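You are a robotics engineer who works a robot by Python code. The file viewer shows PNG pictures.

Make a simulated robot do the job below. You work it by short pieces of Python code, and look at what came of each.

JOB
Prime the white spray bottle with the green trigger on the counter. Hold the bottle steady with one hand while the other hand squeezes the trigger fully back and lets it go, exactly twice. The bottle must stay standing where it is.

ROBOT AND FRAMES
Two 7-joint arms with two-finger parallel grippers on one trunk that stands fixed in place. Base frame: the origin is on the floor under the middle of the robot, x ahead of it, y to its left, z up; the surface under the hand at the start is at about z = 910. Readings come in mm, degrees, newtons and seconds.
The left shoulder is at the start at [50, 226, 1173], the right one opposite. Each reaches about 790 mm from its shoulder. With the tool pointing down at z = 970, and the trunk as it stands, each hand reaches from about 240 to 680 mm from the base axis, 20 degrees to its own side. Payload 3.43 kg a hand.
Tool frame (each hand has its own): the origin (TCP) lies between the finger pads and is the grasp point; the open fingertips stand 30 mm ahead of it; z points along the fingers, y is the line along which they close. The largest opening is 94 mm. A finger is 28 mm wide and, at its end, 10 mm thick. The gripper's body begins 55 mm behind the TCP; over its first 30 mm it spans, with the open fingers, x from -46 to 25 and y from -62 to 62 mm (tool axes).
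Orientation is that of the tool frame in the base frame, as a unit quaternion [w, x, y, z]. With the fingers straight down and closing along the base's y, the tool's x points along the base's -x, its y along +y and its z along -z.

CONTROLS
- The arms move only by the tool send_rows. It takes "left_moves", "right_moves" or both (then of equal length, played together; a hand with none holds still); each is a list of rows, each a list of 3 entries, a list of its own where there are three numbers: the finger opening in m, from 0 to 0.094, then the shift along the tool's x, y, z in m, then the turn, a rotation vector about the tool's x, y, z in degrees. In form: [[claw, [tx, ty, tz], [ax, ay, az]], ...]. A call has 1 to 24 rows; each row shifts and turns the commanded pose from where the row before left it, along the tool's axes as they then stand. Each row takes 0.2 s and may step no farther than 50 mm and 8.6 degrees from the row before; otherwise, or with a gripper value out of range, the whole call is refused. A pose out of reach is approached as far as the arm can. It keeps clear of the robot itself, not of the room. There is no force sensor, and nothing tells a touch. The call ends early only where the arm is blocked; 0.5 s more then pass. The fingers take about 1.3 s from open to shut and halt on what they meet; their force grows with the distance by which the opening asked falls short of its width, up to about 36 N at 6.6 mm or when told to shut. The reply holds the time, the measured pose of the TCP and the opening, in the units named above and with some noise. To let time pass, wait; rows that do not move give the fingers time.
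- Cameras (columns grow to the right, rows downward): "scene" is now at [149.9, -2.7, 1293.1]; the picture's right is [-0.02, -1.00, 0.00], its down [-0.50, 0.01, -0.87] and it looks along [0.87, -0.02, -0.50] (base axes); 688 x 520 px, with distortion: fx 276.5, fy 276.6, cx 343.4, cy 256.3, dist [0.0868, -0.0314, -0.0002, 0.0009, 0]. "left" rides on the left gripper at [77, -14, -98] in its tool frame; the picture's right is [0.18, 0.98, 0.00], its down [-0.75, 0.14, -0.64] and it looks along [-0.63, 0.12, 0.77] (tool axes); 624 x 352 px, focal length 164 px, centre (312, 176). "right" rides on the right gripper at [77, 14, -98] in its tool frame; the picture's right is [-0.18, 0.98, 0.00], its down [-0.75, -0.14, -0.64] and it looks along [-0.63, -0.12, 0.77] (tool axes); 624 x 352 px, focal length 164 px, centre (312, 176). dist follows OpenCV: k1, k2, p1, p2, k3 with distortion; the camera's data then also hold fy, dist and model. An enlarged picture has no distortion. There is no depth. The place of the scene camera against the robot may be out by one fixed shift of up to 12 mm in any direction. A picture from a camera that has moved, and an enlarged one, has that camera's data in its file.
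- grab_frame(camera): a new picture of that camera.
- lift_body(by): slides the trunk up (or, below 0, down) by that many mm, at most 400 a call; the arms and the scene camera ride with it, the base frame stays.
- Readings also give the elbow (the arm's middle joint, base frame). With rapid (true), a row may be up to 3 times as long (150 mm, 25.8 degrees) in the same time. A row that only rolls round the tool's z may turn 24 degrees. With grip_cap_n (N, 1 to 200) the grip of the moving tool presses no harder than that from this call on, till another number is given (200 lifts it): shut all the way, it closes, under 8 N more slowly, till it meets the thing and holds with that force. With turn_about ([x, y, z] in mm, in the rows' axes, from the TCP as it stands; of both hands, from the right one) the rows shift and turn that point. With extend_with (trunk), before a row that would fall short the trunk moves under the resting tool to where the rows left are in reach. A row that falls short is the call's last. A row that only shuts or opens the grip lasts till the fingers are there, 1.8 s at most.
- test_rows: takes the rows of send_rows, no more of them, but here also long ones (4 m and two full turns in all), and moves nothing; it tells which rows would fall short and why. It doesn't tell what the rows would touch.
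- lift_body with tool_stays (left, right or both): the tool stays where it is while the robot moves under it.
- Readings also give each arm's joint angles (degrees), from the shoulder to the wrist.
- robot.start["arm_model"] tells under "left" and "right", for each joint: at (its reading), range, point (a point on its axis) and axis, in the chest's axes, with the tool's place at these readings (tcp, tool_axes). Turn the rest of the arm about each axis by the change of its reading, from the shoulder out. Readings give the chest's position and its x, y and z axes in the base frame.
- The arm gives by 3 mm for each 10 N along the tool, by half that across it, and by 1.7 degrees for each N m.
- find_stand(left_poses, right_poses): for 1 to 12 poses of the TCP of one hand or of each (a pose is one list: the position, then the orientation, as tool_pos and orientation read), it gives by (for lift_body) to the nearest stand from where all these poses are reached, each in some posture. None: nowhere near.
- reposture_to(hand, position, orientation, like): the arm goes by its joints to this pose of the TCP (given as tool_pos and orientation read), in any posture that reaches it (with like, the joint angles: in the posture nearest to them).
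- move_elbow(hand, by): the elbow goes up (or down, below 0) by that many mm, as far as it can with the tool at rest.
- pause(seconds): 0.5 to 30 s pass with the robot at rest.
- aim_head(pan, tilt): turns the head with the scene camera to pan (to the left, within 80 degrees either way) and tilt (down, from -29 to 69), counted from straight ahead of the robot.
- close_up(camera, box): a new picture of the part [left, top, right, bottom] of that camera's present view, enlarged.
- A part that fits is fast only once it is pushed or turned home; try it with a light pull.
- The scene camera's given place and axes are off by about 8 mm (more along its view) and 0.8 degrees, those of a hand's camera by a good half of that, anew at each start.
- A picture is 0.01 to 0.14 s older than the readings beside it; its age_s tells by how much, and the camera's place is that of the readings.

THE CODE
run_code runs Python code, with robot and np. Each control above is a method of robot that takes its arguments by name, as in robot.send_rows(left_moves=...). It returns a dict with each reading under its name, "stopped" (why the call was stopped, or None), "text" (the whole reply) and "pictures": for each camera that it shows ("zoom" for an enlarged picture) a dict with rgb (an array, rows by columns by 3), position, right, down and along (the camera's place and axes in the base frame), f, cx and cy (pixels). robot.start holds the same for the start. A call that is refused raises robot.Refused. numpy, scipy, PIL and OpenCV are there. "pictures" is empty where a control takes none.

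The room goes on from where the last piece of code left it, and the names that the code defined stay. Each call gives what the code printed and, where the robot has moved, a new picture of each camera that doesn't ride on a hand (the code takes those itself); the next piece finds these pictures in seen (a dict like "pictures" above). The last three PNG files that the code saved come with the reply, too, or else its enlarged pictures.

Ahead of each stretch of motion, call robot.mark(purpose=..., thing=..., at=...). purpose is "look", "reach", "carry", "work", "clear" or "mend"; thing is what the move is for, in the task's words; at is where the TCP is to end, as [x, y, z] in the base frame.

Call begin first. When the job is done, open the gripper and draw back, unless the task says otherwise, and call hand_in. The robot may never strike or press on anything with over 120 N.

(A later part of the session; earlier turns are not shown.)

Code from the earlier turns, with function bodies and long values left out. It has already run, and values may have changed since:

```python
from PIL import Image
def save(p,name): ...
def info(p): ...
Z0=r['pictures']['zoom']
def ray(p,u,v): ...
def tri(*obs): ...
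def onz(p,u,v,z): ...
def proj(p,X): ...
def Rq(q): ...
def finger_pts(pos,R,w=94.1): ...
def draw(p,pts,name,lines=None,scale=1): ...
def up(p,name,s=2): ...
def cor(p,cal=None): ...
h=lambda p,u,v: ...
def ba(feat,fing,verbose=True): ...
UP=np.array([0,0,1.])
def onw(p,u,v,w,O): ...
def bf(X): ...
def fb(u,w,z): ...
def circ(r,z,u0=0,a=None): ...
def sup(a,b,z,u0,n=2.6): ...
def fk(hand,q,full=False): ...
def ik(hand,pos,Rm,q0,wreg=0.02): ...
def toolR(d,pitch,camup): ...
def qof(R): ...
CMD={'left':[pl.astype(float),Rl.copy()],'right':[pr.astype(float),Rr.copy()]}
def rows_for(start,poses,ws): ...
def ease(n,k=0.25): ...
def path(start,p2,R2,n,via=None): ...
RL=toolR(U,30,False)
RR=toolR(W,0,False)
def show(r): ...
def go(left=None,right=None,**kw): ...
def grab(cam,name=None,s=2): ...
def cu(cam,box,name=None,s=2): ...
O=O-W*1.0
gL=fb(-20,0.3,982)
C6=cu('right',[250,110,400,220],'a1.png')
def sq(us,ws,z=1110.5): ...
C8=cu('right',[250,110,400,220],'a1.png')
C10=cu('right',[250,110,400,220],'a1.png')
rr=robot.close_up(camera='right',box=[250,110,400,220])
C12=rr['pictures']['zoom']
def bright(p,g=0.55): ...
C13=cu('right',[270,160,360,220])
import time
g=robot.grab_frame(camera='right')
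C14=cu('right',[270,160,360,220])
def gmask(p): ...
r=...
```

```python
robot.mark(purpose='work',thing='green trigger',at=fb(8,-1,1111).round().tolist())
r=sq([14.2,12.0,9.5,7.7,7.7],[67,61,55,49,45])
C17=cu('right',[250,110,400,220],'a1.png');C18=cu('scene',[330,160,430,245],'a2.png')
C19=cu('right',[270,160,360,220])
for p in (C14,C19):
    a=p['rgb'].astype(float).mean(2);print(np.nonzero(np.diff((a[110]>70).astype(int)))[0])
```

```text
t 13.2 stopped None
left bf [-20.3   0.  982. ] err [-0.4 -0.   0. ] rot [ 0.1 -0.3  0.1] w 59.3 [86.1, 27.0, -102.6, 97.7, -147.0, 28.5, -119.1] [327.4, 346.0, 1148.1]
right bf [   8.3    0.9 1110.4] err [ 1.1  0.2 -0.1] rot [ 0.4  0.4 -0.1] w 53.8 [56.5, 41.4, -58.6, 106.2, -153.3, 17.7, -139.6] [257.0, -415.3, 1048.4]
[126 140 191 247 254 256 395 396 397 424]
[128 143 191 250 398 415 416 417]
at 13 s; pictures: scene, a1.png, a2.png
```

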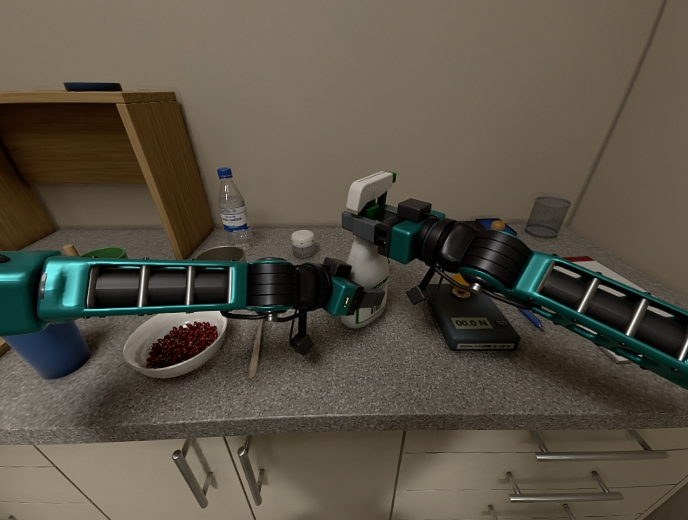

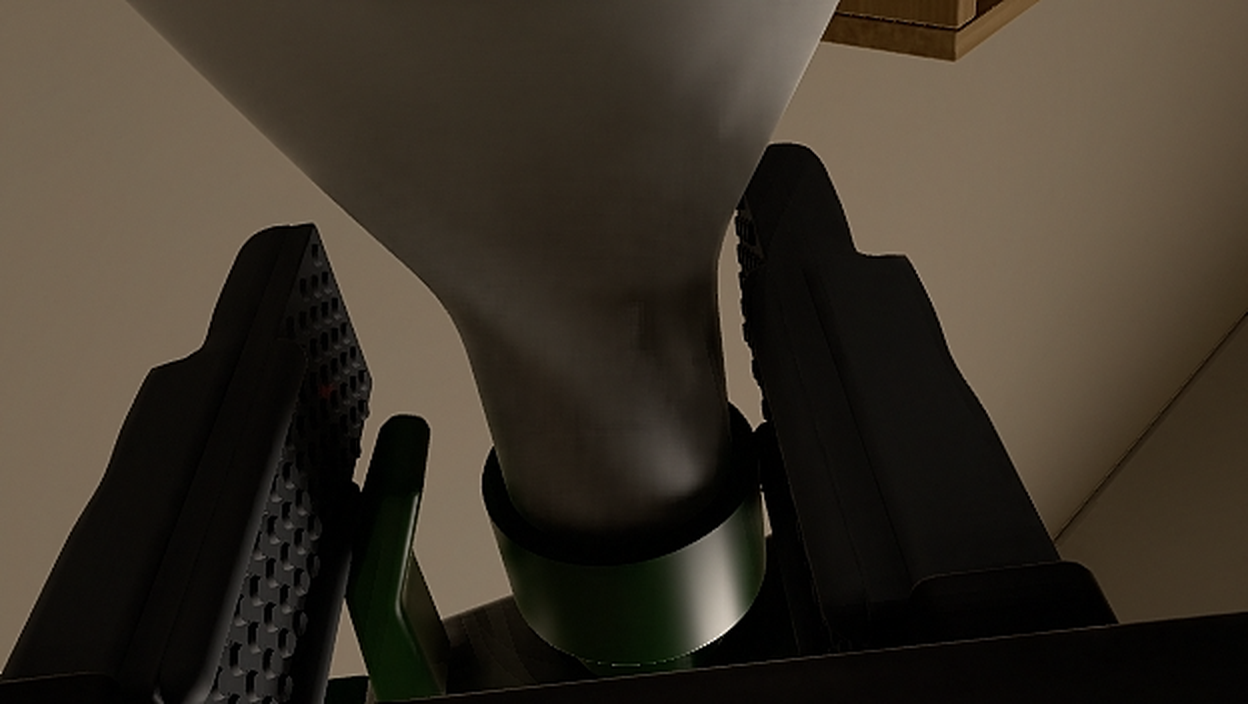

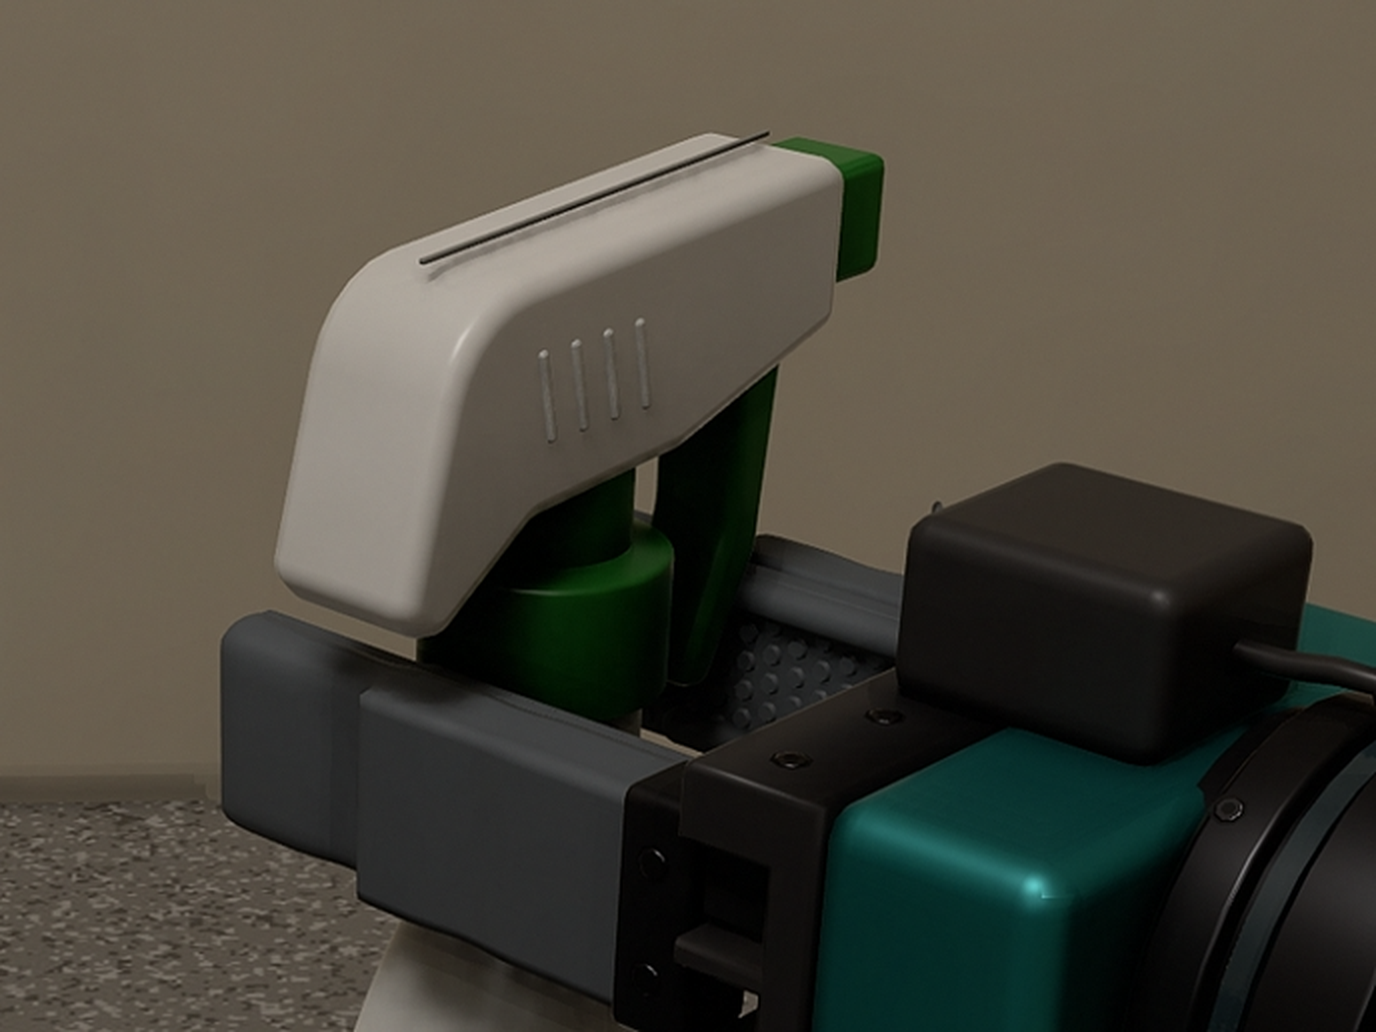

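```python
robot.mark(purpose='work',thing='green trigger',at=fb(14.6,0,1110.5).round().tolist())
r=sq([8.0,10.5,13.0,14.6,14.6],[56,62,68,74,80])
outR=fb(14.6,-125,1115)
robot.mark(purpose='clear',thing='green trigger',at=outR.round().tolist())
pp=path(CMD['right'],outR,RR,7)
r=go(right=(pp,[84,88,94,94,94,94,94]))
C20=cu('scene',[330,160,430,245],'a2.png')
```

```text
t 14.6 stopped None
left bf [-21.9  -1.2 982.1] err [-2.4  0.3  0.1] rot [ 0.3 -0.1  0.2] w 59.3 [86.3, 27.1, -102.8, 97.8, -146.7, 28.6, -119.1] [327.5, 347.1, 1150.2]
right bf [  15.6   -0.2 1112.4] err [ 0.5 -0.8  1.9] rot [-0.1  0.2  0.2] w 80.4 [58.0, 42.4, -59.9, 105.3, -151.8, 16.5, -140.1] [254.2, -417.8, 1056.4]
t 16.5 stopped None
left bf [-21.9  -1.2 982.1] err [-2.4  0.3  0.1] rot [ 0.1 -0.2  0.2] w 59.3 [86.2, 27.1, -102.7, 97.8, -146.8, 28.6, -119.1] [327.5, 347.1, 1150.2]
right bf [  14.  -124.1 1116.2] err [0.3 1.1 1.2] rot [-0.2  0.2 -0. ] w 93.6 [41.8, 65.4, -46.7, 125.8, -149.0, 12.3, -137.6] [152.2, -494.6, 1080.9]
at 16 s; pictures: scene, a2.png
```

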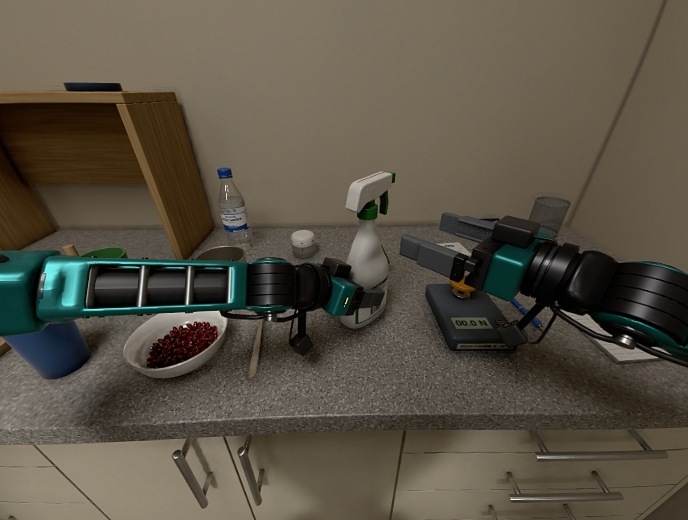

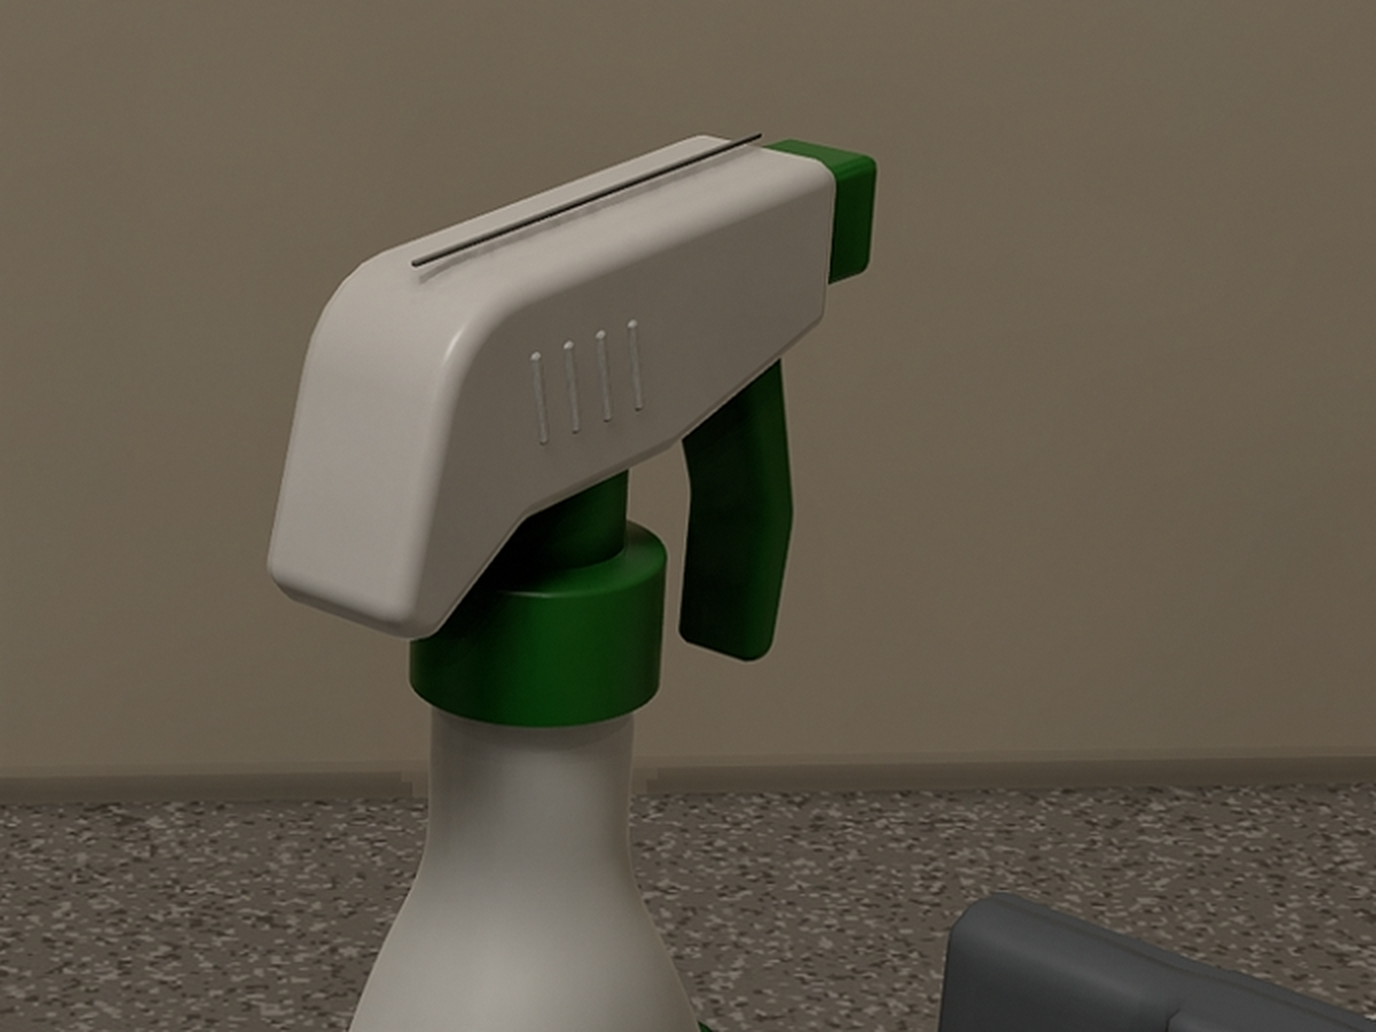

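```python
outL=gL-RL[:,2]*150+UP*10
robot.mark(purpose='clear',thing='spray bottle',at=outL.round().tolist())
pp=path(CMD['left'],outL,RL,8,via=gL-RL[:,2]*80)
r=go(left=([(gL,RL)]+pp,[80]+[94]*8))
E1=cu('scene',[300,150,440,340]);up(E1,'a1.png',1)
Image.fromarray(np.hstack([Z0['rgb'],E1['rgb']])).save('a1.png')
```

```text
t 19.1 stopped None
left bf [-150.4   -1.1 1067.7] err [-1.3 -0.6  0.7] rot [ 0.2 -0.1  0.1] w 93.7 [100.5, 51.3, -104.7, 127.0, -136.5, 33.8, -122.5] [254.2, 454.1, 1208.9]
right bf [  15.  -124.5 1117.3] err [0.7 0.1 2.3] rot [-0.2  0.2 -0. ] w 93.6 [41.0, 65.4, -46.4, 125.6, -149.5, 11.8, -137.6] [152.3, -496.2, 1082.8]
at 19 s; pictures: scene, a1.png
```

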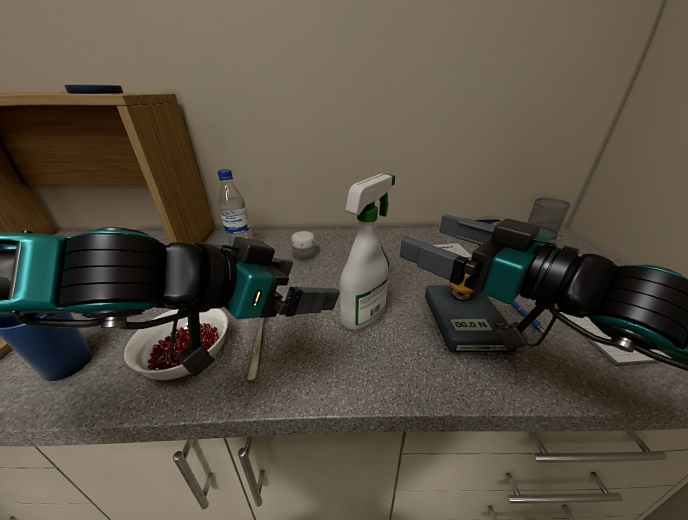

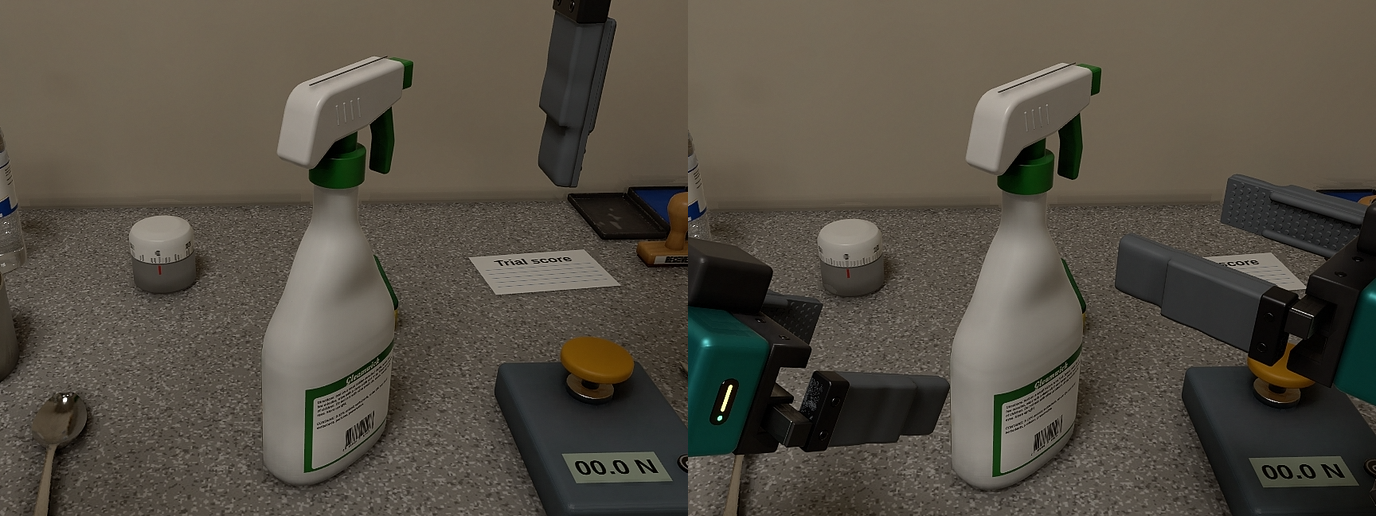

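Request:
hand_in()

```text
Handed in.
```

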